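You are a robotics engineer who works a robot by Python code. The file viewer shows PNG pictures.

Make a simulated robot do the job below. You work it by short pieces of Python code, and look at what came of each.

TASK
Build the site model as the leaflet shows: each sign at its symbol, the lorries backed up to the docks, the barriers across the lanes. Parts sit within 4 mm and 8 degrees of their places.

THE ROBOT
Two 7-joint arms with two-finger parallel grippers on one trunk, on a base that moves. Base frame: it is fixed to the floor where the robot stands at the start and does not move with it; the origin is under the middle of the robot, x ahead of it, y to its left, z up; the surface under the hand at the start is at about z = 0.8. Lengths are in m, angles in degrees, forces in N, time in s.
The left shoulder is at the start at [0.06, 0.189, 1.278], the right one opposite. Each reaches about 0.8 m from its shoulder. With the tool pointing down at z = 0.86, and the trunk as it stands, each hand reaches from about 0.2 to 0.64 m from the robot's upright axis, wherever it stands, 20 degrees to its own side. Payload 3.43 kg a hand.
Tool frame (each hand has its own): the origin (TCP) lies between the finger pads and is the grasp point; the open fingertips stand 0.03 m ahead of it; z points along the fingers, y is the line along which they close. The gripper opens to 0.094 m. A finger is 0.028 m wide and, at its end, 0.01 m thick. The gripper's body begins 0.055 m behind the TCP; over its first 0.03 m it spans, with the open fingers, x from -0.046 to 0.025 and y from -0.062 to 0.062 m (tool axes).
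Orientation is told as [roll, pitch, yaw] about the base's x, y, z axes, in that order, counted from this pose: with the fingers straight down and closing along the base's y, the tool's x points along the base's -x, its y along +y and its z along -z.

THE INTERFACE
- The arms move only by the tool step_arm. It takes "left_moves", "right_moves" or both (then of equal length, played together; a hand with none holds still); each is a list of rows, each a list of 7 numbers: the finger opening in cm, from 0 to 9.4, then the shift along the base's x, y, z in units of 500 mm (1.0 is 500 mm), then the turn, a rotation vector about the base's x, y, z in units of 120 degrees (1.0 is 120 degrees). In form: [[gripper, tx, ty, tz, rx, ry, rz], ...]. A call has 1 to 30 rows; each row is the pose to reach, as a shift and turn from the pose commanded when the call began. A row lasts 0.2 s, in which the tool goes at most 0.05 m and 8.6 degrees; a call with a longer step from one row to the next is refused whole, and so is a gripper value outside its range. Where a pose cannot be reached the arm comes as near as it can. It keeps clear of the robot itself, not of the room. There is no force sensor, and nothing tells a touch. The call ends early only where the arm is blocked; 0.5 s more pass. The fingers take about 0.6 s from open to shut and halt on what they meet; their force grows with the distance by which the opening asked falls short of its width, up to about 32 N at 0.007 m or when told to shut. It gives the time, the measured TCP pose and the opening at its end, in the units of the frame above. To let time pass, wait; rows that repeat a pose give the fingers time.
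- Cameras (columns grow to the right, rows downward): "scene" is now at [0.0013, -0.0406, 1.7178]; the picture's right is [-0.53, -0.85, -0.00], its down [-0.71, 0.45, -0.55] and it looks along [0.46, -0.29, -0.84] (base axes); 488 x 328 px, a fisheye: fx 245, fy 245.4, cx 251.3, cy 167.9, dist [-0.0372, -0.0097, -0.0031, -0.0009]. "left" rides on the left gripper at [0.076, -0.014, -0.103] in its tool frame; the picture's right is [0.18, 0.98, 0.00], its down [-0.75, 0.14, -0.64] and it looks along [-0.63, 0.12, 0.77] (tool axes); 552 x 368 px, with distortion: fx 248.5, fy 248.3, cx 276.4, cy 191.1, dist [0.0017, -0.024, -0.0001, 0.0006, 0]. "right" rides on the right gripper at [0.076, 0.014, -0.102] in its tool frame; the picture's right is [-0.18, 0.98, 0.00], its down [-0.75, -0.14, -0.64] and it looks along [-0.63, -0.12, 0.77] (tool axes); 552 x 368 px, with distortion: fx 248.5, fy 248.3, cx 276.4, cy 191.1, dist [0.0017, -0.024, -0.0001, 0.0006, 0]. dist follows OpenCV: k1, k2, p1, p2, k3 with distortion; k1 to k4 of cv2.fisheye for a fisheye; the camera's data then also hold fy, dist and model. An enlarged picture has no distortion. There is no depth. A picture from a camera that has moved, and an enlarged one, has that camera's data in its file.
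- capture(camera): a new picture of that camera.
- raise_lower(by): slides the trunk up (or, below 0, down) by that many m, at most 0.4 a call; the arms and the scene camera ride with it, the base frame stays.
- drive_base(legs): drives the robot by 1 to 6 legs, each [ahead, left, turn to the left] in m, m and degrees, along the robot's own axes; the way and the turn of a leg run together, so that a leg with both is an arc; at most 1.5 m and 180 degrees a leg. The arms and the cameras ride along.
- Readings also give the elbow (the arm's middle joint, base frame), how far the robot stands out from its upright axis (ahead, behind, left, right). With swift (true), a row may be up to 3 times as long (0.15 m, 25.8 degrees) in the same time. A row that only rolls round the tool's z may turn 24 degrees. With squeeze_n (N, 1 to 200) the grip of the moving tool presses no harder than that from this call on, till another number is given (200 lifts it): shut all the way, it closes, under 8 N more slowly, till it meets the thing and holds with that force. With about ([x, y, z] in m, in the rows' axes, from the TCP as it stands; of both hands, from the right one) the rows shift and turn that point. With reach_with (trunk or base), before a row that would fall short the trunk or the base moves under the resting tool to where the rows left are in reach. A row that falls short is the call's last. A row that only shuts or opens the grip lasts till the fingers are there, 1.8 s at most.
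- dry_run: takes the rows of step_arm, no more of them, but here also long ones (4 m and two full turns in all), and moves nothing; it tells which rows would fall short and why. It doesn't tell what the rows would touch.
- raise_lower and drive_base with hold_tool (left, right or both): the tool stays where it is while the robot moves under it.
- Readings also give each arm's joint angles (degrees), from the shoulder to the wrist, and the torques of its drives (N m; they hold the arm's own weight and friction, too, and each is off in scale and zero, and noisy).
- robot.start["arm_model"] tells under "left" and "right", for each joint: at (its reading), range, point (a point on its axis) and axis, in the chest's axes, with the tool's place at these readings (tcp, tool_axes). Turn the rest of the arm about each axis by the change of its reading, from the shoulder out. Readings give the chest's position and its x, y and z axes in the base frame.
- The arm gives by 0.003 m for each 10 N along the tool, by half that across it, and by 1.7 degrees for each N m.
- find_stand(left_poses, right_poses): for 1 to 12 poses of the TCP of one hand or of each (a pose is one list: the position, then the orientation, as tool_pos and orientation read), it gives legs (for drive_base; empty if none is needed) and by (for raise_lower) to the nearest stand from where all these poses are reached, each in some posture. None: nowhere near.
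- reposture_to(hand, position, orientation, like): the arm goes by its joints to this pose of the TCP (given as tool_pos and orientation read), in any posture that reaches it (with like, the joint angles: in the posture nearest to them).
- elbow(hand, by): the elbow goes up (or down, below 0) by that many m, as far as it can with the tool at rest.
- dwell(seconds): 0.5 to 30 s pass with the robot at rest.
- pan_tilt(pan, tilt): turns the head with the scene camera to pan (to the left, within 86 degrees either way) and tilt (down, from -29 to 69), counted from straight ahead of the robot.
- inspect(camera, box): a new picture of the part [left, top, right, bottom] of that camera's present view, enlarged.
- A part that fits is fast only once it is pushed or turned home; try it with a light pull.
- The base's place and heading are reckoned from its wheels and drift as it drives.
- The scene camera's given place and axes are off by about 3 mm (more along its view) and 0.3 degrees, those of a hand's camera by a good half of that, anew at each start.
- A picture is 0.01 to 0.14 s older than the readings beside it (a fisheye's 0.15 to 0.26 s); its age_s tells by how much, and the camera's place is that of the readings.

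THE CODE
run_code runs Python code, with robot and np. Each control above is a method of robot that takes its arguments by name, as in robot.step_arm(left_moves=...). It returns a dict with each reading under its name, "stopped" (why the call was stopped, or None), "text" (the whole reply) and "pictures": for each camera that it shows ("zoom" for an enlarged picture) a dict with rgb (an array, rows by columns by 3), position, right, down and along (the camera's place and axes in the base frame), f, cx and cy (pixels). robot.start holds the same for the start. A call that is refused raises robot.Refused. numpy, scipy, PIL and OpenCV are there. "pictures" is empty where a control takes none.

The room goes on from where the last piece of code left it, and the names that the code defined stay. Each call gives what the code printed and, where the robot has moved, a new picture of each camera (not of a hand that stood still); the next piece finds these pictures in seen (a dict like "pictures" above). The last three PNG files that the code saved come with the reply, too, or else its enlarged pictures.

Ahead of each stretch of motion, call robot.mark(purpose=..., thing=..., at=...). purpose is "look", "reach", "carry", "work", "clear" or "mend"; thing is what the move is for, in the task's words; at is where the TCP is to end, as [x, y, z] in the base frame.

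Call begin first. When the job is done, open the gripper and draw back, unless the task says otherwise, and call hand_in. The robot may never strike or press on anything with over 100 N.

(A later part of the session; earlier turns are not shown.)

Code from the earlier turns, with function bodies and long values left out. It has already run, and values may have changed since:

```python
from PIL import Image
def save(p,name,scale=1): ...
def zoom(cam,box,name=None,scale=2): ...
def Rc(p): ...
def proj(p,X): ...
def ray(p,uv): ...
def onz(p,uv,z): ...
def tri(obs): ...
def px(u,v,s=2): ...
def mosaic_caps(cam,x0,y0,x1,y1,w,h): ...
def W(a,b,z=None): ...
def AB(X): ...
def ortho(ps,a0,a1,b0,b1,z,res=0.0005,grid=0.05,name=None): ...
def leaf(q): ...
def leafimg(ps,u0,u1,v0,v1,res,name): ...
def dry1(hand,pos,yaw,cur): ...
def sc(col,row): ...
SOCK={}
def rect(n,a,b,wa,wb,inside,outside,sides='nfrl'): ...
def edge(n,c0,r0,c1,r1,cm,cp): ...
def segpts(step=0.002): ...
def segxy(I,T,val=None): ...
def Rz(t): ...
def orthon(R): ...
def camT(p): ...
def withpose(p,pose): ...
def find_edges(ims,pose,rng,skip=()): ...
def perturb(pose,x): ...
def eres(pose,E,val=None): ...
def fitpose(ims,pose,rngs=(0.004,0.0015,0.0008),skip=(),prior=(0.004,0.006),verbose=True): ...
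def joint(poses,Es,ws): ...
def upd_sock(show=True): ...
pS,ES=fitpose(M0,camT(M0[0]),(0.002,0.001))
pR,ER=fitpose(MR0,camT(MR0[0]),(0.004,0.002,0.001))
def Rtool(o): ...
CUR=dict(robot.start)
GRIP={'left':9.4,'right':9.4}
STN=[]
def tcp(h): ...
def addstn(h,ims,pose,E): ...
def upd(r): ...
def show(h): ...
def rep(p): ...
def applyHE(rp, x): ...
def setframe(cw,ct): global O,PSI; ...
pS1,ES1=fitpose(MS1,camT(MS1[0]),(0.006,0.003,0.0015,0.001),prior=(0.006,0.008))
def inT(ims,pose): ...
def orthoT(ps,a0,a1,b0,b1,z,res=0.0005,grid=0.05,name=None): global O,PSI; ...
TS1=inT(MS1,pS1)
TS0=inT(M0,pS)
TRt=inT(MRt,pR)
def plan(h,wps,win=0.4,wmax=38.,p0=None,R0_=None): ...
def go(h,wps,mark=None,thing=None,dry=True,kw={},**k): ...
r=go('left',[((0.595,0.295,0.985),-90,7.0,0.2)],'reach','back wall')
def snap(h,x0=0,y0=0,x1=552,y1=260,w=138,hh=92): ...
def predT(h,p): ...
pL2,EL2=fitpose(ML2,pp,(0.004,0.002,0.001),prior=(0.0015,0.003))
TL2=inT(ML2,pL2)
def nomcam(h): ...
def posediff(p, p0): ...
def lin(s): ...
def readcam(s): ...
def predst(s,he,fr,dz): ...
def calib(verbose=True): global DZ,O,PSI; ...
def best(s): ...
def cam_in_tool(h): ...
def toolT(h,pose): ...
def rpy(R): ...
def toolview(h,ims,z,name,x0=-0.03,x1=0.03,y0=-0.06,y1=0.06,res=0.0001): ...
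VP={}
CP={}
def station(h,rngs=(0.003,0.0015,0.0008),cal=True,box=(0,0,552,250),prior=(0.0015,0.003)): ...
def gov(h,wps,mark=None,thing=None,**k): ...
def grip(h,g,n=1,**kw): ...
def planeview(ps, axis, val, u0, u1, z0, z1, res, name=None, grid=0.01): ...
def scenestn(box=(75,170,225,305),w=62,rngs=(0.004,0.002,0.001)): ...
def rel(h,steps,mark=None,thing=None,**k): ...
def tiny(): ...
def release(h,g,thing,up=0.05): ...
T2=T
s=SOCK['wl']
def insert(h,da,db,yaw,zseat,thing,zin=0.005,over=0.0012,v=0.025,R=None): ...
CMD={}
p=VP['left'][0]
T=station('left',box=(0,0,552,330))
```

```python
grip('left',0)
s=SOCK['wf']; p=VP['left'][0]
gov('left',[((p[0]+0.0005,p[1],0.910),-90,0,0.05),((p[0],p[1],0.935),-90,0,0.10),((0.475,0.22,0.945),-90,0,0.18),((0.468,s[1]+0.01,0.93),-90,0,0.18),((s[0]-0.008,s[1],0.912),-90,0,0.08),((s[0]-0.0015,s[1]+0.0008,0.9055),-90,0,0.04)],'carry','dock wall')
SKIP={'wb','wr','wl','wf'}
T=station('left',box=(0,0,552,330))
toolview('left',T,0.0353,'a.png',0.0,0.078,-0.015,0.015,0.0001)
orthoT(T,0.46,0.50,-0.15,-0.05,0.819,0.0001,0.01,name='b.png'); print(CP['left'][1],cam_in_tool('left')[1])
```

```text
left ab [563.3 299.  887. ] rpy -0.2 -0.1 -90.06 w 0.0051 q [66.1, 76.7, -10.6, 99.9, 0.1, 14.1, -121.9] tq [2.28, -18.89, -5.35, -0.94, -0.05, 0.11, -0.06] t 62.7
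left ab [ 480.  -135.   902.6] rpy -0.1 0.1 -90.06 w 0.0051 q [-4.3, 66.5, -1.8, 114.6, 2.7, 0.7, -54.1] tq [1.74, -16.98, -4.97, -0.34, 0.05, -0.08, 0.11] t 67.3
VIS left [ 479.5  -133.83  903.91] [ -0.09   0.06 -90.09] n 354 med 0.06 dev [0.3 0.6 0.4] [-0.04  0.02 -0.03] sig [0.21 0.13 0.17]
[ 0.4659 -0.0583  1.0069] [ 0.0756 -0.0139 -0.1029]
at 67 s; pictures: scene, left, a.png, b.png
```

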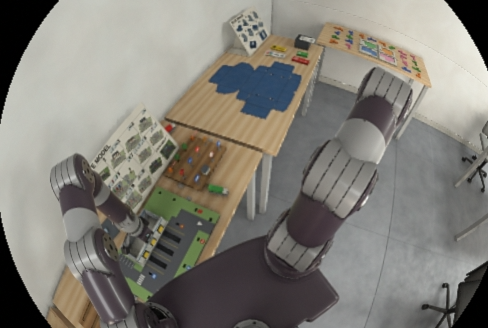

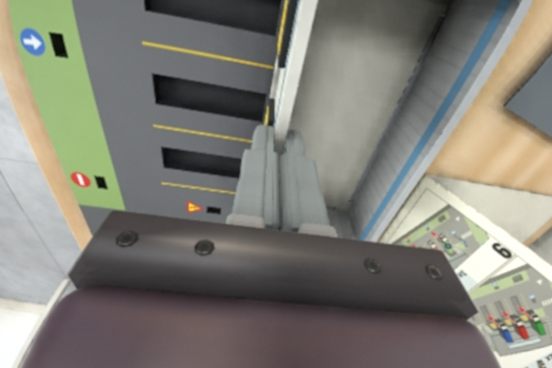

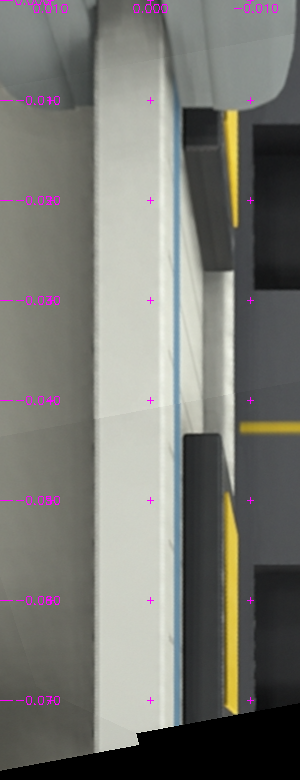

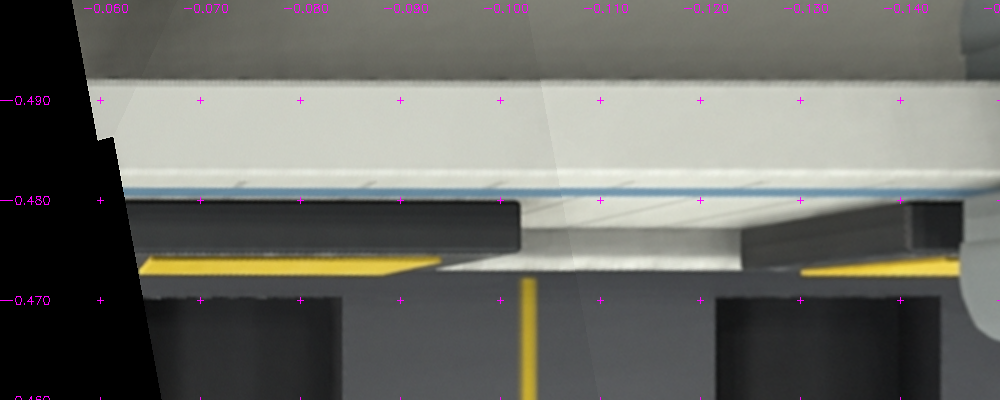

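```python
p=VP['left'][0]
gov('left',[((p[0]+0.00255,p[1]+0.00205,p[2]-0.0005),-89.98,0,0.006),((p[0]+0.00255,p[1]+0.00205,p[2]-0.004),-89.98,0,0.01)],'carry','dock wall')
CMD['left']=VP['left']
T=station('left',box=(0,0,552,250))
orthoT(T,0.46,0.50,-0.15,-0.05,0.819,0.0001,0.01,name='b.png'); print(CP['left'][1])
```

```text
left ab [ 483.6 -131.   899.6] rpy -0.1 0.2 -89.97 w 0.0051 q [-3.6, 66.9, -1.6, 114.0, -3.7, 0.8, -48.4] tq [1.88, -17.18, -4.88, -0.51, -0.05, -0.17, 0.08] t 69.6
VIS left [ 483.05 -130.56  901.19] [ -0.04   0.09 -89.97] n 363 med 0.08 dev [-0.1 -0.1  0.1] [ 0.01  0.01 -0.04] sig [0.19 0.13 0.17]
[ 0.4692 -0.0552  1.0043]
at 70 s; pictures: scene, left, b.png
```

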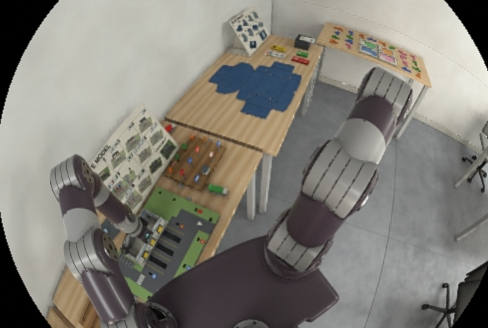

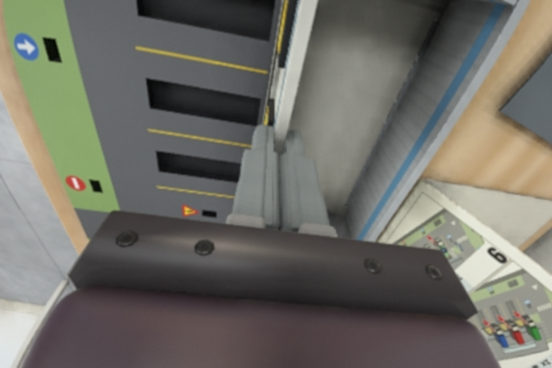

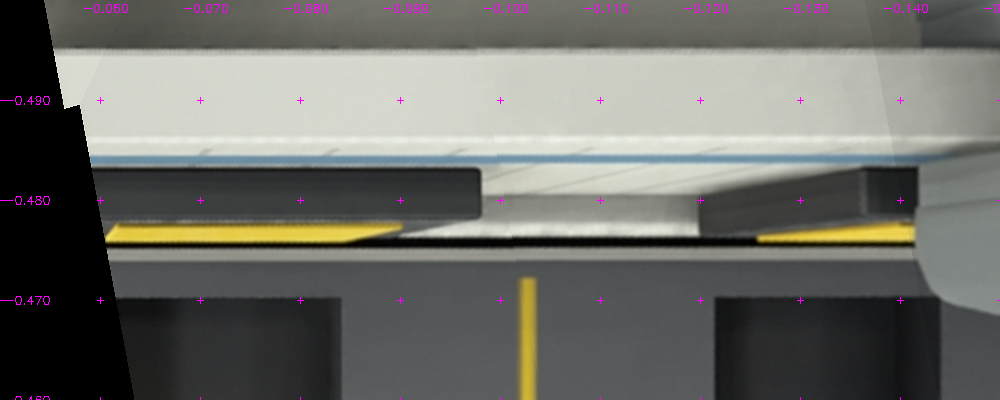

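```python
p=VP['left'][0]
gov('left',[((p[0]-0.0003,p[1]-0.0004,p[2]+0.0012),-89.98,0,0.006),((p[0]-0.0009,p[1]-0.0012,p[2]+0.0012),-89.98,0,0.004),((p[0]-0.0009,p[1]-0.0012,p[2]-0.002),-89.98,0,0.008)],'carry','dock wall')
CMD['left']=VP['left']
T=station('left',box=(0,0,552,250))
orthoT(T,0.46,0.50,-0.15,-0.05,0.819,0.0001,0.01,name='b.png'); print(CP['left'][1])
```

```text
left ab [ 484.4 -132.5  897.1] rpy 0.1 0.3 -90.07 w 0.0051 q [-4.0, 66.8, -0.5, 112.8, -6.3, 0.9, -45.6] tq [1.79, -16.8, -4.63, -0.49, -0.01, -0.13, 0.13] t 71.2
VIS left [ 482.59 -132.83  898.66] [  0.     0.16 -90.09] n 361 med 0.08 dev [-0.6  0.2 -0.4] [-0.05  0.08 -0.01] sig [0.19 0.13 0.16]
[ 0.4688 -0.0575  1.0018]
at 71 s; pictures: scene, b.png
```

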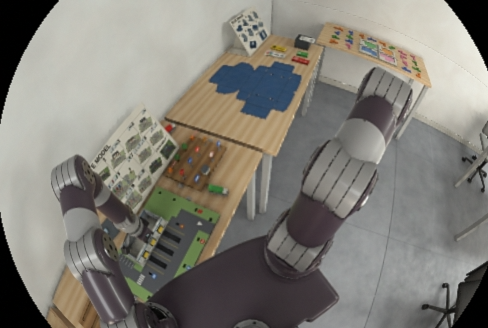

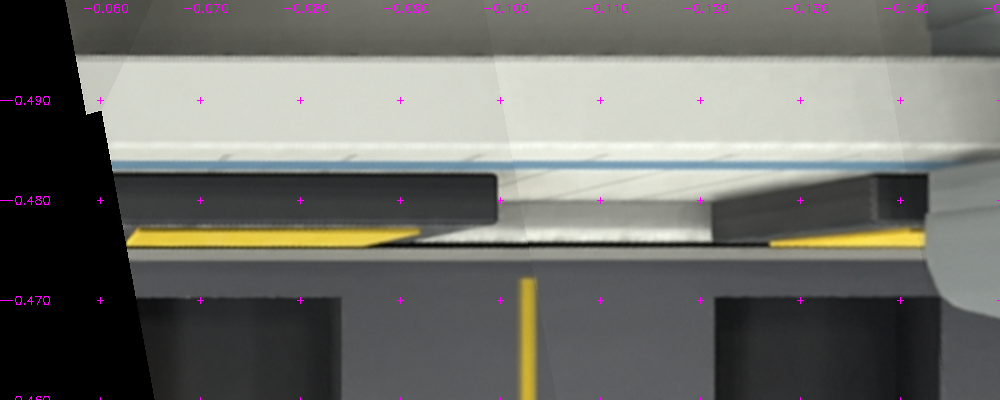

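```python
p=VP['left'][0]
gov('left',[((p[0]-0.0003,p[1]+0.0005,p[2]-0.003),-90,0,0.012),((p[0]-0.0003,p[1]+0.0005,0.8875),-90,0,0.02)],'carry','dock wall')
CMD['left']=VP['left']
T=station('left',box=(0,0,552,330))
TS=scenestn()
planeview(TS,'a',0.479,-0.245,-0.02,0.80,0.89,0.00025,'a.png');
orthoT(T,0.64,0.82,-0.14,0.0,0.81,0.0003,0.02,name='b.png');
```

```text
left ab [ 481.8 -133.   886.9] rpy 0.3 0.0 -90.18 w 0.0051 q [-3.8, 67.7, 1.1, 111.1, -7.7, -0.3, -44.2] tq [2.24, -14.62, -4.06, -0.1, 0.13, -0.07, 0.0] t 72.7
VIS left [ 481.92 -132.09  888.95] [  0.18  -0.11 -90.05] n 345 med 0.07 dev [ 0.5 -0.1 -0.3] [-0.01  0.04  0.08] sig [0.19 0.13 0.16]
scene n 874 med 0.08 [ 0.0392 -0.08    1.7247]
at 73 s; pictures: scene, left, a.png, b.png
```

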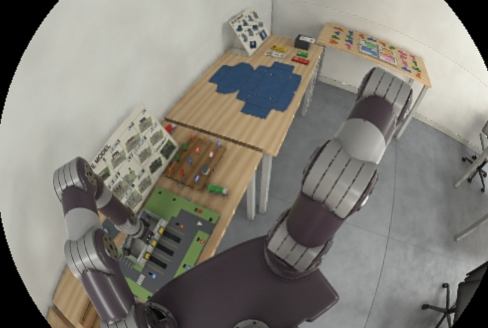

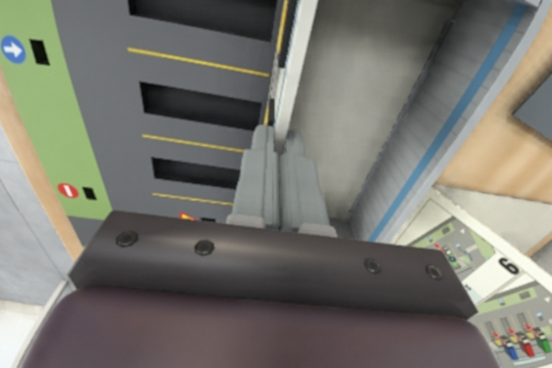

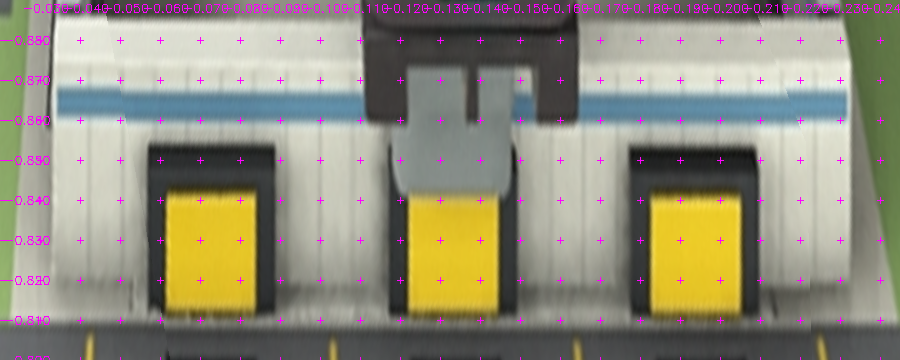

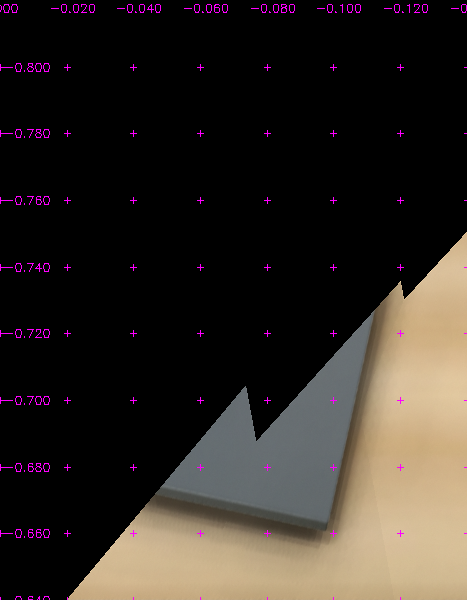

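```python
VP['left']=CMD['left']; p=VP['left'][0]
release('left',3.5,'dock wall')
gov('left',[((p[0],p[1],0.935),-90,3.5,0.12),((0.62,-0.07,0.94),-96,4.5,0.18),((0.7343,-0.0101,0.915),-102.5,5.0,0.18),((0.7343,-0.0101,0.868),-102.5,5.0,0.09)],'reach','roof')
T=station('left',box=(0,0,552,330))
orthoT(T,0.65,0.82,-0.13,0.11,0.812,0.00025,0.02,name='a.png'); print(CP['left'][1])
```

```text
left ab [ 481.5 -132.2  885.9] rpy 0.2 0.1 -90.17 w 0.0347 q [-3.8, 67.9, 1.2, 111.0, -7.8, -0.4, -44.2] tq [1.86, -17.2, -4.67, -0.06, 0.0, -0.1, 0.06] t 73.3
left ab [734.3  -8.5 867. ] rpy 0.1 -0.1 -102.07 w 0.0501 q [24.6, 94.9, -11.9, 54.9, 0.2, 41.8, -92.5] tq [1.62, -22.16, -7.21, -3.42, 0.06, -0.22, 0.11] t 76.8
VIS left [733.23  -9.37 867.96] [   0.24   -0.11 -102.07] n 76 med 0.05 dev [-0.2 -0.4 -0.1] [-0.01 -0.02  0.02] sig [0.17 0.12 0.21]
[0.7351 0.0677 0.9707]
at 77 s; pictures: scene, left, a.png
```

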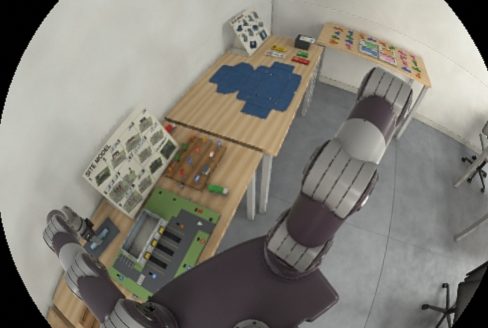

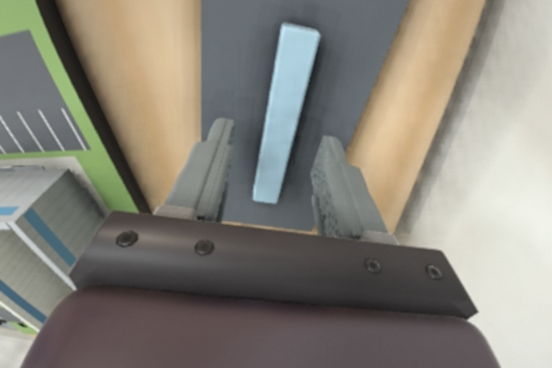

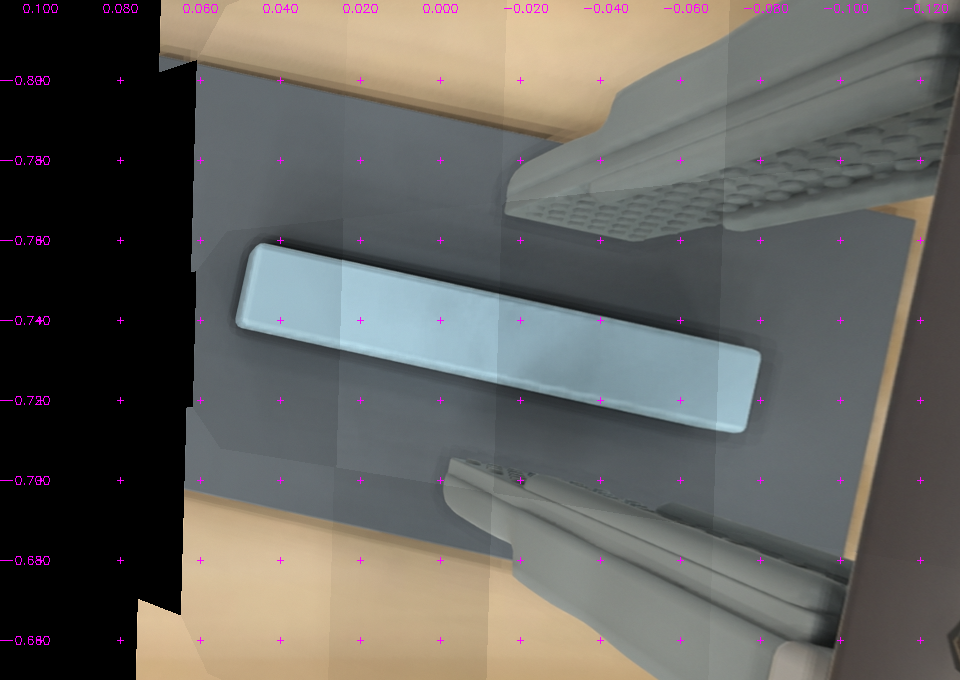

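```python
gov('left',[((0.7354,-0.0098,0.856),-102.05,4.0,0.05),((0.7354,-0.0098,0.8415),-102.05,3.6,0.04)],'reach','roof')
grip('left',0)
T=station('left',box=(0,0,552,330)); zg=VP['left'][0][2]
p=VP['left'][0]
gov('left',[((p[0],p[1],0.875),-102.05,0,0.08),((0.70,-0.02,0.935),-100,0,0.14),((0.55,-0.122,0.94),-90,0,0.16),((0.529,-0.1327,0.9165),-90,0,0.06)],'carry','roof')
T=station('left',box=(0,0,552,330))
toolview('left',T,zg-0.8093,'a.png',-0.04,0.078,-0.065,0.065,0.00015)
TS=scenestn()
orthoT(TS,0.45,0.61,-0.26,0.0,VP['left'][0][2]-(zg-0.8093),0.00025,0.01,name='b.png'); print(CP['left'][1],zg)
```

```text
left ab [736.8  -8.4 837.9] rpy -0.1 0.0 -102.08 w 0.0361 q [24.6, 102.4, -12.6, 44.9, 0.0, 45.4, -92.4] tq [1.57, -22.14, -7.33, -3.47, 0.05, -0.19, 0.11] t 78.2
left ab [736.6  -8.6 838.1] rpy -0.1 0.0 -102.08 w 0.0192 q [24.5, 102.2, -12.6, 45.1, 0.0, 45.3, -92.4] tq [2.24, -21.26, -7.68, -3.94, 0.14, -0.04, 0.04] t 79.0
VIS left [735.08  -9.7  840.6 ] [  -0.06    0.05 -102.07] n 31 med 0.04 dev [-1.  -0.8  0.3] [ 0.02 -0.02  0.06] sig [0.42 0.4  0.46]
left ab [ 530.7 -131.8  915.3] rpy -0.3 -0.1 -90.38 w 0.0192 q [0.7, 62.4, 4.7, 102.9, 1.4, 9.9, -58.1] tq [1.82, -17.98, -5.5, -1.11, 0.15, -0.06, 0.04] t 82.5
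VIS left [ 529.48 -131.8   916.76] [ -0.2   -0.09 -90.33] n 348 med 0.06 dev [ 0.2 -0.7 -0.2] [ 0.01 -0.06  0.01] sig [0.26 0.14 0.19]
scene n 927 med 0.09 [ 0.0408 -0.0798  1.725 ]
[ 0.5165 -0.0561  1.0196] 0.8406031927197518
at 83 s; pictures: scene, left, a.png, b.png
```

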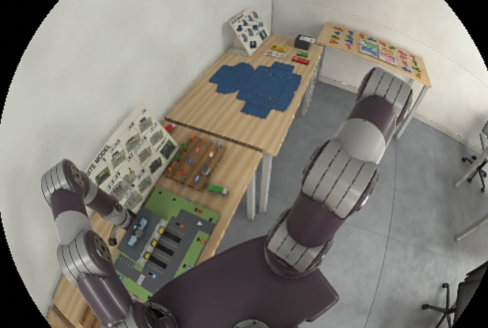

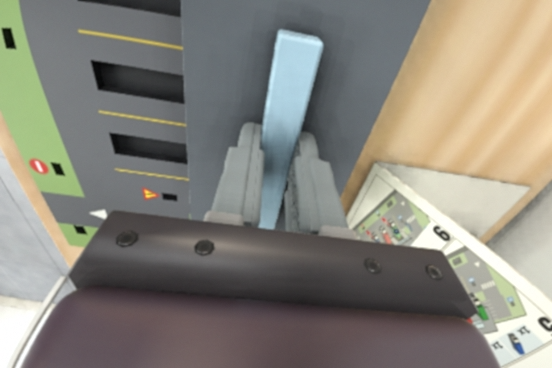

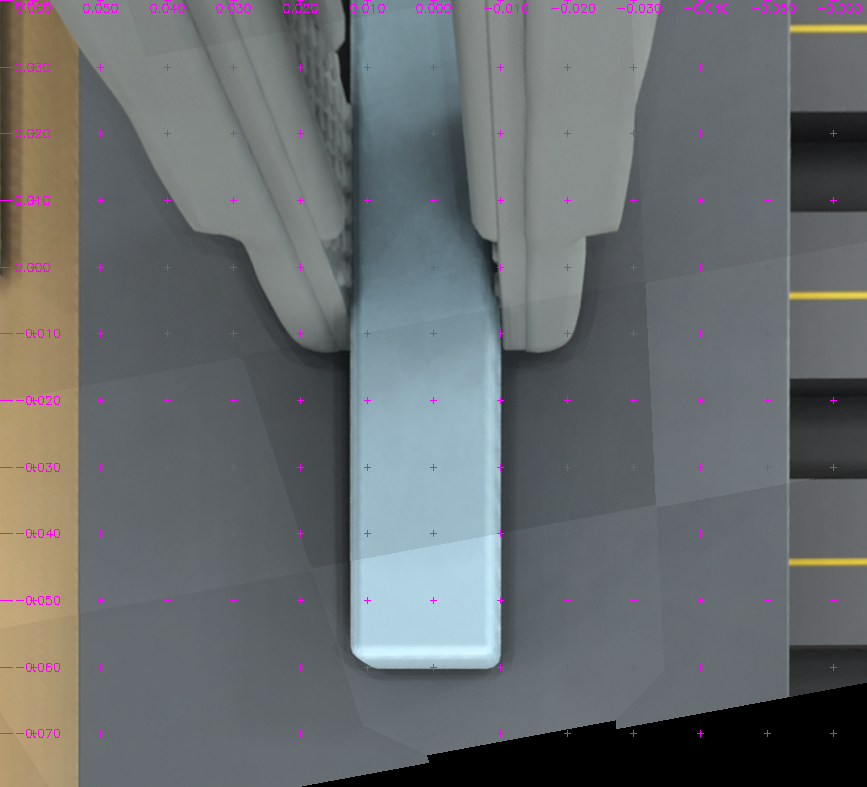

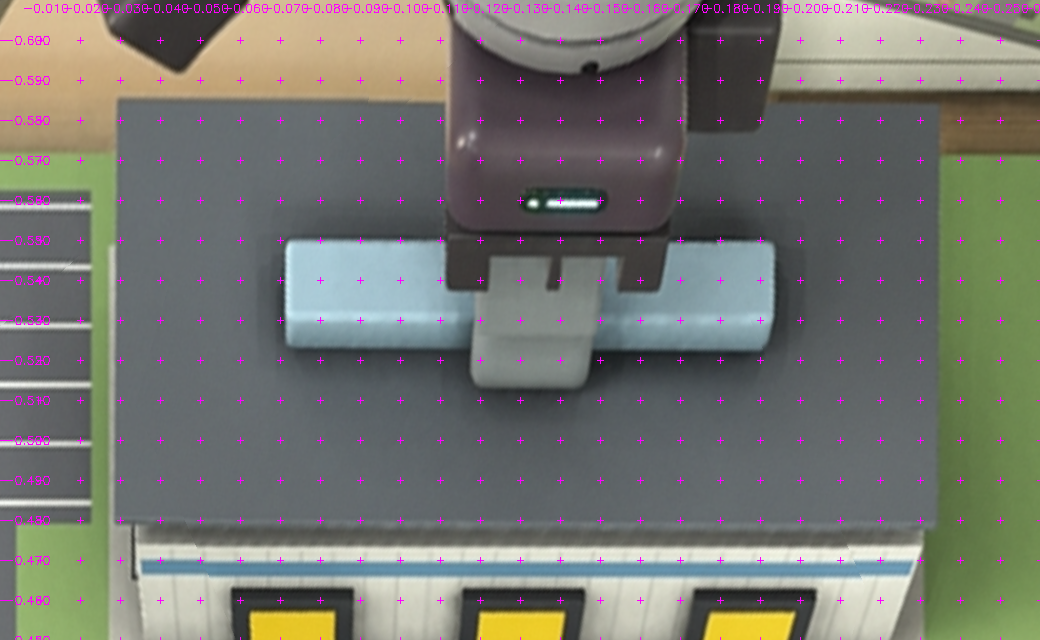

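```python
upd(robot.dwell(seconds=0.5)); show('left')
T=station('left',box=(0,0,552,330))
TS=scenestn()
orthoT(TS,0.45,0.61,-0.26,0.0,VP['left'][0][2]-(zg-0.8093),0.00025,0.01,name='b.png'); print([p['age_s'] for p in TS],[p['age_s'] for p in T[:5]])
```

```text
left ab [ 530.8 -132.1  915.4] rpy -0.3 -0.1 -90.38 w 0.0192 q [0.7, 62.4, 4.7, 102.9, 1.4, 10.0, -58.1] tq [1.33, -18.18, -5.52, -1.22, 0.0, -0.08, 0.13] t 83.0
VIS left [ 529.58 -131.86  916.9 ] [ -0.21  -0.11 -90.33] n 348 med 0.05 dev [ 0.2 -0.5 -0.2] [ 0.   -0.05 -0.  ] sig [0.26 0.14 0.18]
scene n 925 med 0.09 [ 0.0409 -0.0796  1.725 ]
[0.151, 0.151, 0.151, 0.151, 0.151, 0.151, 0.151, 0.151, 0.151] [0.051, 0.051, 0.051, 0.051, 0.051]
at 83 s; pictures: scene, b.png
```

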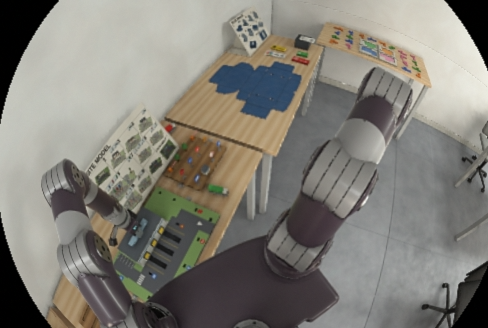

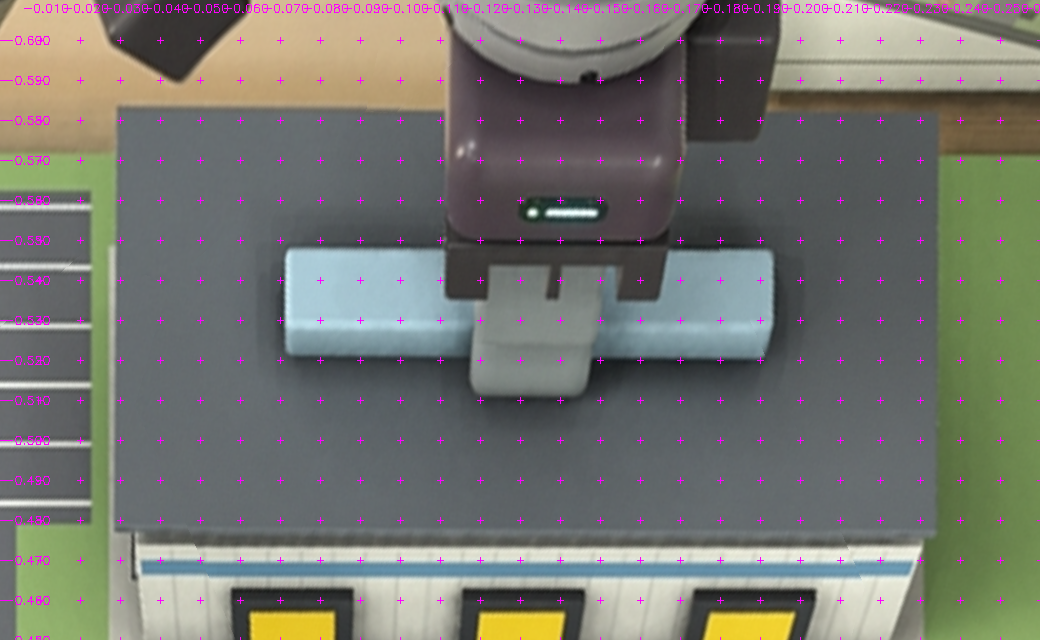

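```python
T=insert('left',-0.8,-1.0,-90,0.908,'roof',zin=0.004,over=0.001,v=0.012)
upd(robot.dwell(seconds=0.5))
TS=scenestn()
planeview(TS,'a',0.476,-0.245,-0.02,0.85,0.90,0.0002,'a.png');
```

```text
left ab [ 530.8 -133.6  905.8] rpy 0.3 0.1 -89.97 w 0.0192 q [0.2, 63.9, 5.0, 101.7, -1.2, 9.2, -54.6] tq [1.38, -17.21, -5.8, -1.43, 0.02, -0.03, 0.06] t 84.8
VIS left [ 529.37 -133.5   907.33] [  0.24   0.08 -89.82] n 368 med 0.07 dev [-0.4  0.   0.3] [-0.05  0.1   0.05] sig [0.24 0.13 0.1 ]
above seat by -0.7 mm
scene n 912 med 0.09 [ 0.0409 -0.0795  1.7251]
at 85 s; pictures: scene, left, a.png
```

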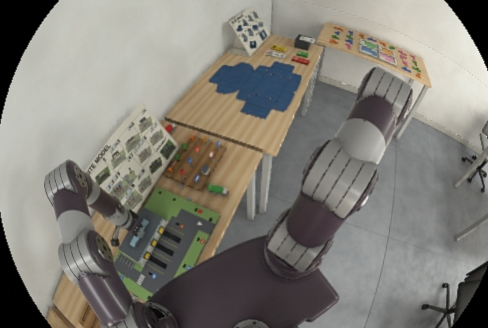

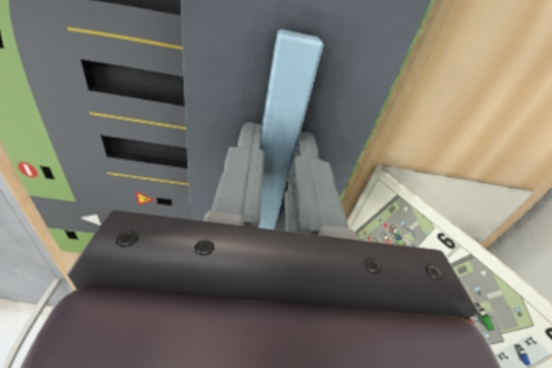

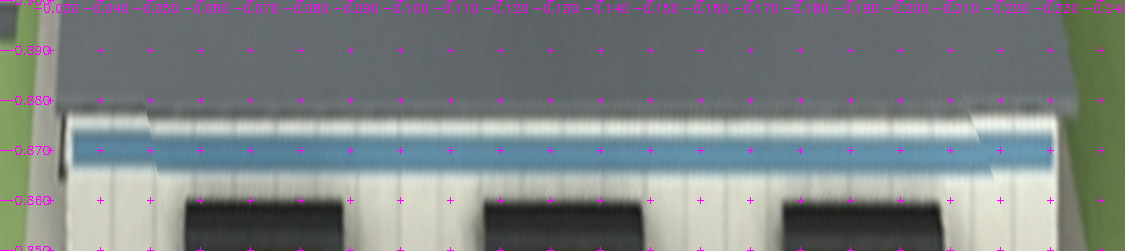

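```python
def side(imgs,name):
    H=max(i.shape[0] for i in imgs); Image.fromarray(np.hstack([np.pad(i,((0,H-i.shape[0]),(0,6),(0,0))) for i in imgs])).save(name)
def og(ps,a0,a1,b0,b1,z,res,grid=0.01):
    orthoT(ps,a0,a1,b0,b1,z,res,grid,'_tmp.jpg'); return np.array(Image.open('_tmp.jpg'))
side([og(TS0,0.27,0.35,0.13,0.25,0.845,0.0002,0.02),og(TL2,0.27,0.35,0.13,0.25,0.845,0.0002,0.02)],'a.png')
side([og(TS1,0.28,0.41,-0.49,-0.41,0.845,0.0002,0.02),og(TRt,0.28,0.41,-0.49,-0.41,0.845,0.0002,0.02),og(TS1,0.28,0.41,-0.49,-0.41,0.8035,0.0002,0.02)],'b.png')
print(pS[1],pL2[1],pS1[1],pR[1])
```

```text
[ 0.0125 -0.0422  1.7235] [0.58   0.3714 1.0888] [ 0.0372 -0.0793  1.7231] [ 0.1984 -0.4866  1.1602]
at 85 s; pictures: a.png, b.png
```

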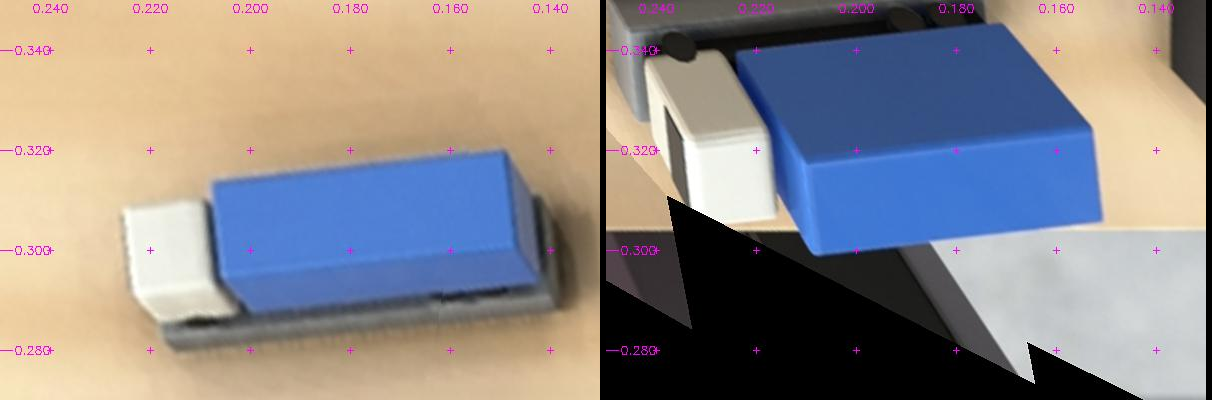

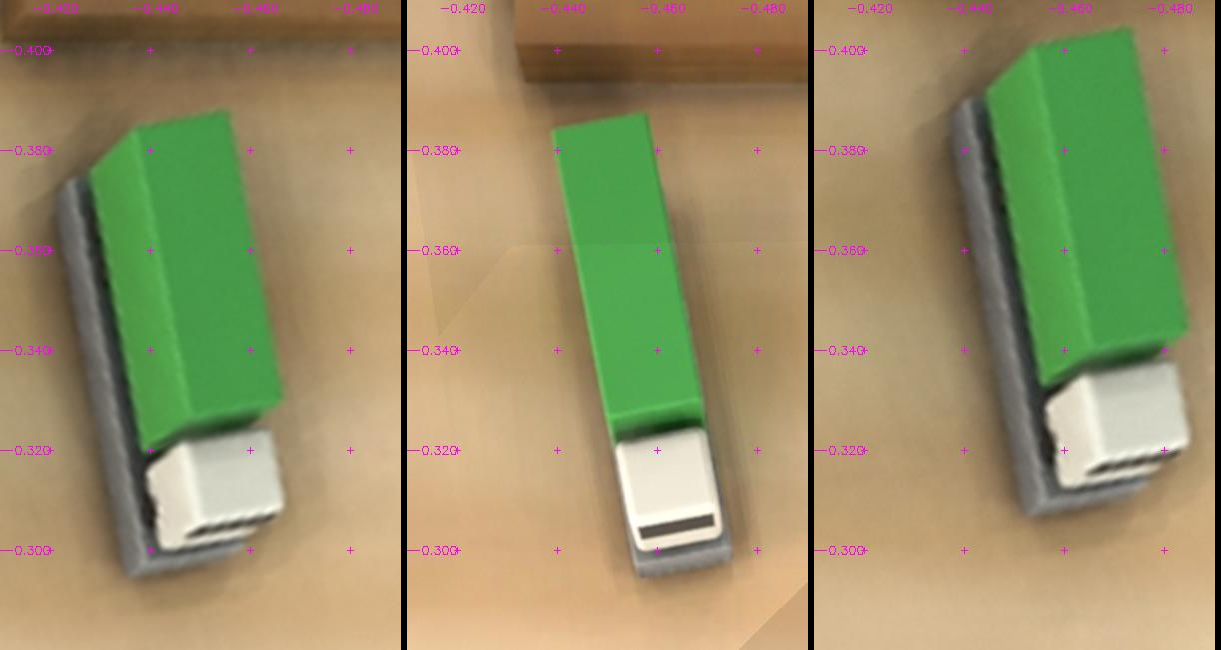

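```python
VP['left']=CMD['left']; p=VP['left'][0]
release('left',4.0,'roof')
gov('left',[((p[0],p[1],0.945),-90,4.0,0.10),((0.42,0.13,0.95),-86,4.2,0.2),((0.3072,0.1873,0.915),-83.1,4.2,0.16),((0.3072,0.1873,0.854),-83.1,4.2,0.08)],'reach','blue lorry')
T=station('left',box=(0,0,552,330))
toolview('left',T,VP['left'][0][2]-0.8418,'a.png',-0.045,0.065,-0.035,0.035,0.00015)
```

```text
left ab [ 531.9 -134.   905.4] rpy 0.3 0.2 -89.98 w 0.0401 q [0.3, 64.1, 4.9, 101.4, -1.4, 9.4, -54.4] tq [1.44, -17.69, -5.4, -1.05, -0.02, -0.16, 0.14] t 85.8
left ab [309.3 186.4 851.4] rpy 0.3 -0.1 -82.78 w 0.0408 q [82.3, 65.3, 35.0, 121.0, -0.4, -41.4, -130.6] tq [1.52, -11.34, -1.66, 3.1, 0.1, -0.17, 0.11] t 90.7
VIS left [308.13 185.91 853.95] [  0.25  -0.1  -82.92] n 19 med 0.07 dev [ 0.2 -0.7  0.6] [-0.01  0.01 -0.09] sig [0.51 0.49 0.46]
at 91 s; pictures: scene, left, a.png
```

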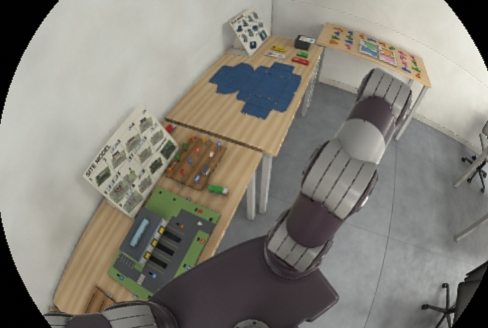

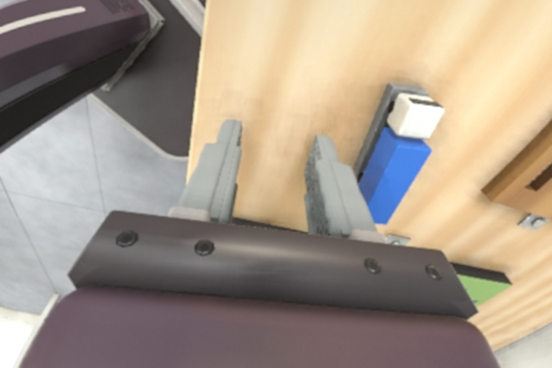

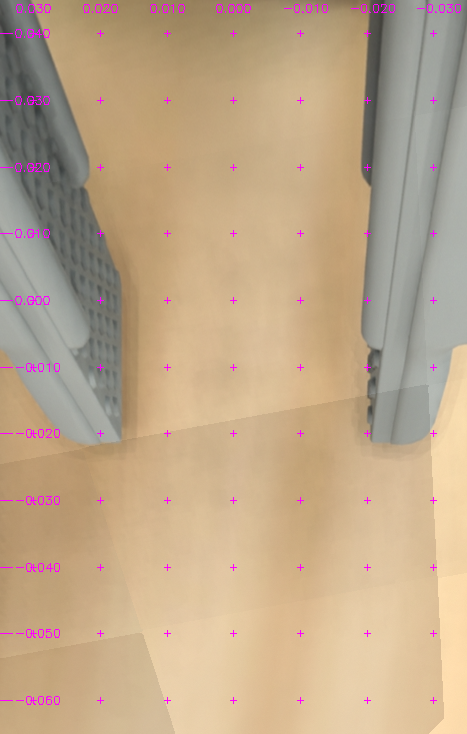

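```python
side([og(T,0.25,0.42,0.12,0.26,0.8418,0.0003,0.02),og(T2,0.25,0.42,0.12,0.26,0.8418,0.0003,0.02)],'a.png')
zt=zoom('left',[0,0,276,184],'b.png',1.5)
print(r['text'] if False else CUR['chest position'],CUR['trunk travel left (down, up)'],CUR['robot x, y, heading'])
```

```text
[0.0497, -0.0519, 1.2797] [-0.85, 0.14] [0.0491, -0.0513, -45.1]
at 91 s; pictures: a.png, b.png
```

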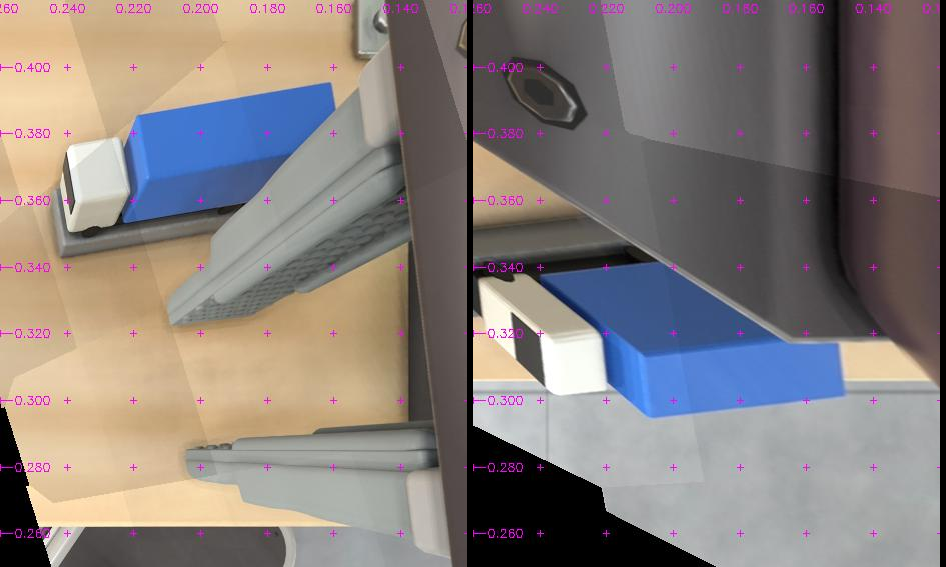

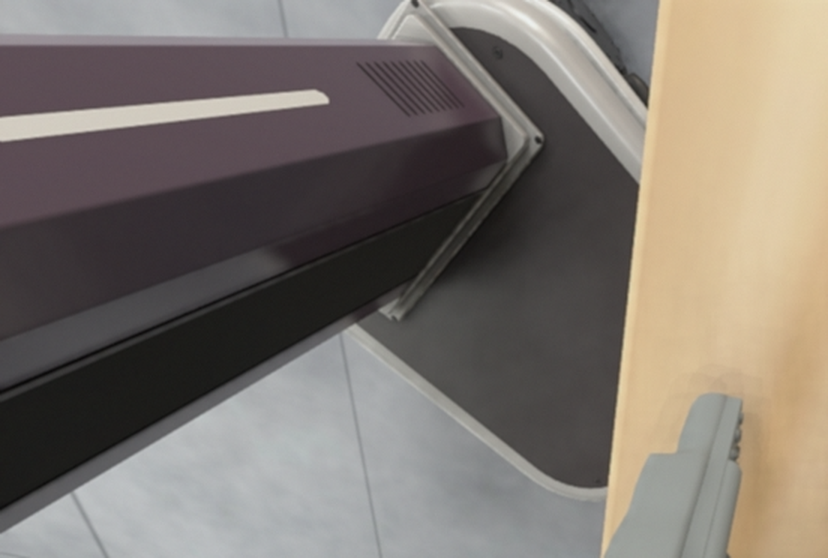

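```python
def rob(X):
    x,y,hd=CUR['robot x, y, heading']; return (np.atleast_2d(X)-[x,y,0])@Rz(np.radians(hd))
print('column base',rob(onz(zt,[px(540,140,1.5),px(395,318,1.5),px(418,5,1.5)],0.22)))
sd=[s for s in STN if abs(s['pose'][1][0]-0.549)<0.004 and s['pose'][1][1]>0.36][-1]
q=withpose(seen['left'],sd['pose']); print('old place in the 62 s picture',proj(q,[[0.3144,0.208,0.842],[0.3214,0.150,0.842],[0.313,0.229,0.8035]]),'new place',proj(q,[[0.385,0.219,0.842],[0.395,0.161,0.842]]))
p=VP['left'][0]
gov('left',[((p[0],p[1],0.892),-83,4.4,0.08),((0.3793,0.1977,0.897),-80.4,4.6,0.10),((0.3793,0.1977,0.883),-80.4,4.6,0.05)],'mend','blue lorry')
T=station('left',box=(0,0,552,330))
toolview('left',T,VP['left'][0][2]-0.8418,'a.png',-0.045,0.065,-0.035,0.035,0.00018)
```

```text
column base [[-0.0985  0.118   0.22  ]
 [-0.0977 -0.1527  0.22  ]
 [-0.2219  0.1164  0.22  ]]
old place in the 62 s picture [[-32.3558 185.4685]
 [  3.9687 232.0019]
 [-12.2809 140.4021]] new place [[ 39.294  187.1386]
 [ 75.2194 235.1684]]
left ab [380.3 198.6 880.6] rpy 0.2 0.2 -80.27 w 0.045 q [69.1, 57.7, 27.7, 121.6, 0.4, -27.1, -115.5] tq [2.0, -13.41, -2.69, 2.23, 0.02, -0.23, 0.05] t 93.0
VIS left [379.65 198.71 882.32] [  0.16   0.19 -80.26] n 0 med 0.00 dev [0. 0. 0.] [ 0.  0. -0.] sig [0.7 0.7 0.7]
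at 93 s; pictures: scene, left, a.png
```

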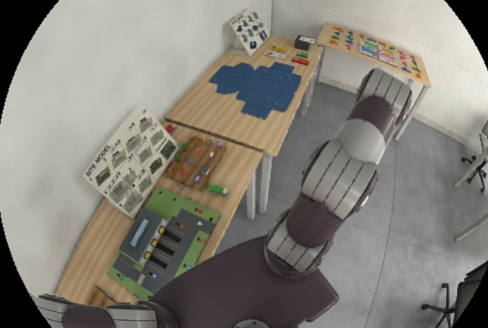

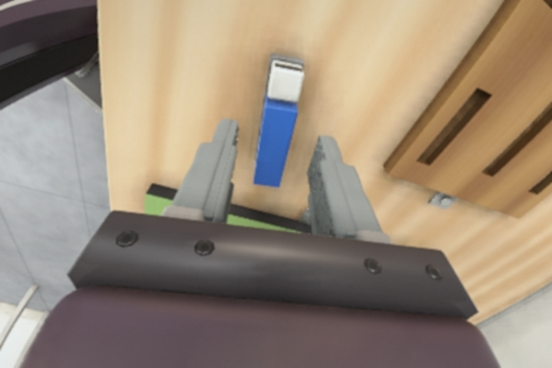

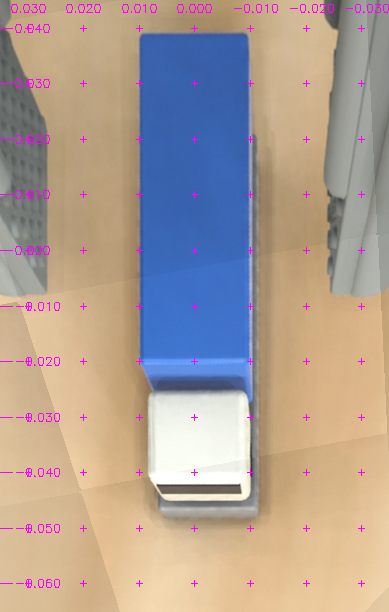

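```python
p=VP['left'][0]
gov('left',[((p[0],p[1],0.8535),-80.3,3.8,0.06)],'reach','blue lorry')
grip('left',0); zg=VP['left'][0][2]
s=SOCK['dr']
gov('left',[((p[0],p[1],0.895),-80.3,0,0.08),((0.385,0.10,0.905),-60,0,0.16),((0.40,-0.15,0.90),-3,0,0.17),((s[0]-0.004,s[1],0.888),0,0,0.10),((s[0],s[1],0.873),0,0,0.04)],'carry','blue lorry')
SKIP={'wb','wr','wl','wf','dr'}
T=station('left',box=(0,0,552,330))
toolview('left',T,0.0495,'a.png',0.0,0.06,-0.02,0.02,0.0001)
orthoT(T,0.375,0.435,-0.215,-0.17,0.819,0.0001,0.01,name='b.png'); print(CP['left'][1])
```

```text
left ab [378.5 198.1 853.3] rpy 0.1 0.2 -80.27 w 0.038 q [69.4, 62.9, 28.5, 116.6, 0.4, -28.1, -115.7] tq [1.93, -12.46, -2.77, 2.09, 0.02, -0.01, 0.03] t 94.5
left ab [379.5 199.2 854. ] rpy -0.4 0.2 -80.17 w 0.0187 q [69.2, 62.8, 28.2, 116.6, 0.6, -27.3, -115.8] tq [1.94, -12.21, -2.24, 2.2, -0.02, -0.06, 0.13] t 95.0
left ab [ 428.9 -192.8  873.7] rpy -0.3 -0.1 -0.17 w 0.0187 q [-17.3, 64.8, 12.9, 101.1, 4.6, 0.9, 46.8] tq [1.92, -16.98, -4.95, -0.52, 0.03, -0.03, 0.11] t 100.1
VIS left [ 427.92 -192.6   875.32] [-0.26 -0.19 -0.24] n 650 med 0.07 dev [-0.6  0.1 -0.2] [-0.05 -0.04 -0.1 ] sig [0.1  0.08 0.07]
[ 0.3521 -0.2055  0.978 ]
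at 100 s; pictures: scene, left, a.png, b.png
```

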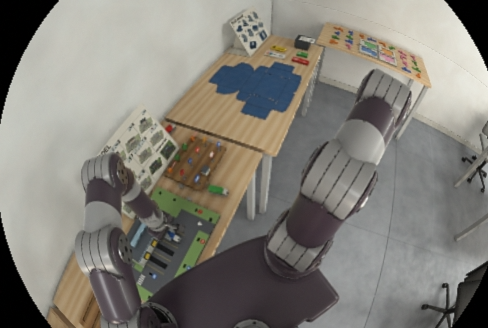

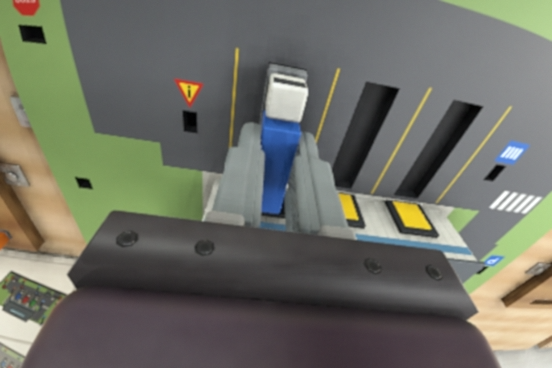

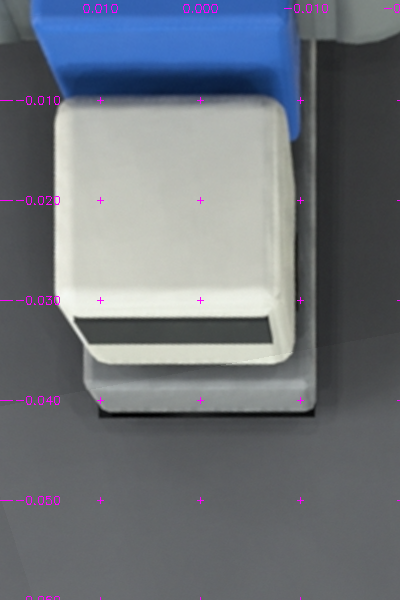

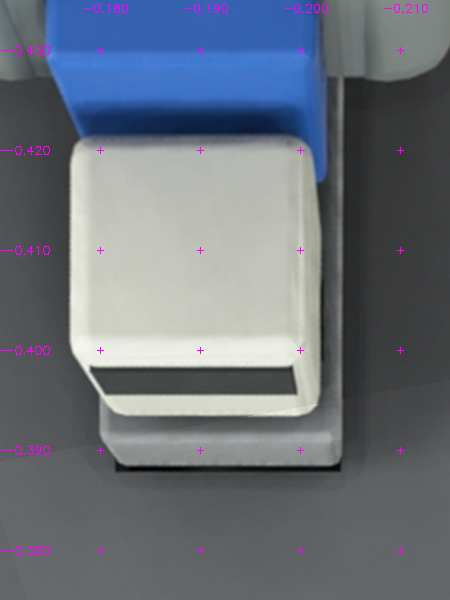

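```python
def start_in(h,da,db,yaw,zin,thing,R=None,lift=0):
    p=VP[h][0]; q=p+np.array([da,db,lift])/1000; Y=yaw if R is None else R
    gov(h,[(q,Y,GRIP[h],0.006),((q[0],q[1],zin),Y,GRIP[h],0.015)],'carry',thing)
    CMD[h]=VP[h]; T=station(h,box=(0,0,552,250)); print('actual-asked mm',(1000*(VP[h][0]-CMD[h][0])).round(2)); return T
def seat(h,zseat,thing,over=0.001,da=0,db=0):
    p,R=CMD[h]; VP[h]=CMD[h]
    gov(h,[((p[0]+da/1000,p[1]+db/1000,zseat-over),R,GRIP[h],0.025)],'carry',thing)
    CMD[h]=VP[h]; T=station(h,box=(0,0,552,250)); print('above seat by %.1f mm'%(1000*(VP[h][0][2]-zseat))); return T
T=start_in('left',1.3,0.75,0,0.8660,'blue lorry')
orthoT(T,0.375,0.435,-0.215,-0.17,0.819,0.00012,0.01,name='b.png');
```

```text
left ab [ 429.8 -194.1  863.5] rpy 0.3 0.2 -0.08 w 0.0187 q [-17.2, 67.2, 12.0, 99.6, -1.0, 1.5, 52.4] tq [1.72, -17.17, -4.98, -0.55, 0.05, -0.03, 0.11] t 101.7
VIS left [ 428.67 -192.67  865.14] [ 0.29  0.09 -0.23] n 581 med 0.08 dev [ 0.   1.2 -0.3] [-0.05 -0.09 -0.1 ] sig [0.11 0.07 0.08]
actual-asked mm [-0.55 -0.82 -0.86]
at 102 s; pictures: scene, left, b.png
```

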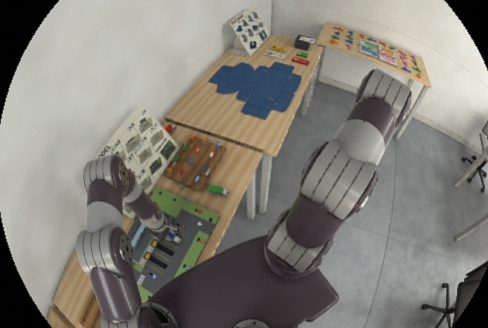

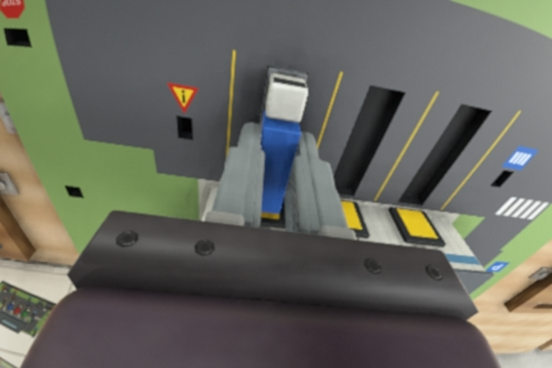

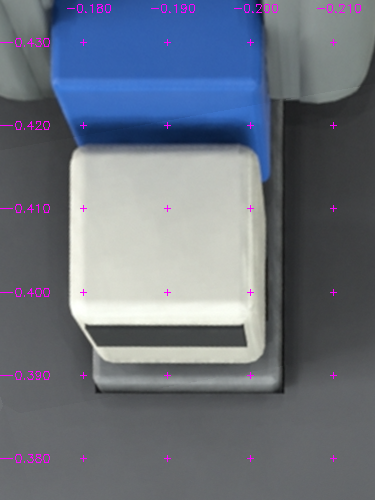

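```python
T=seat('left',0.8575,'blue lorry',over=0.0008)
orthoT(T,0.375,0.435,-0.215,-0.17,0.819,0.00015,0.01,name='b.png');
```

```text
left ab [ 430.1 -193.1  859. ] rpy 0.5 0.1 -0.19 w 0.0187 q [-17.1, 68.1, 11.8, 98.8, -1.4, 1.6, 52.6] tq [1.92, -10.1, -2.86, -0.4, 0.69, -0.74, -0.38] t 102.7
VIS left [ 428.98 -192.62  861.55] [ 0.31  0.05 -0.29] n 572 med 0.08 dev [-0.6  1.2  1. ] [-0.15 -0.08 -0.08] sig [0.11 0.07 0.08]
above seat by 4.1 mm
at 103 s; pictures: scene, left, b.png
```

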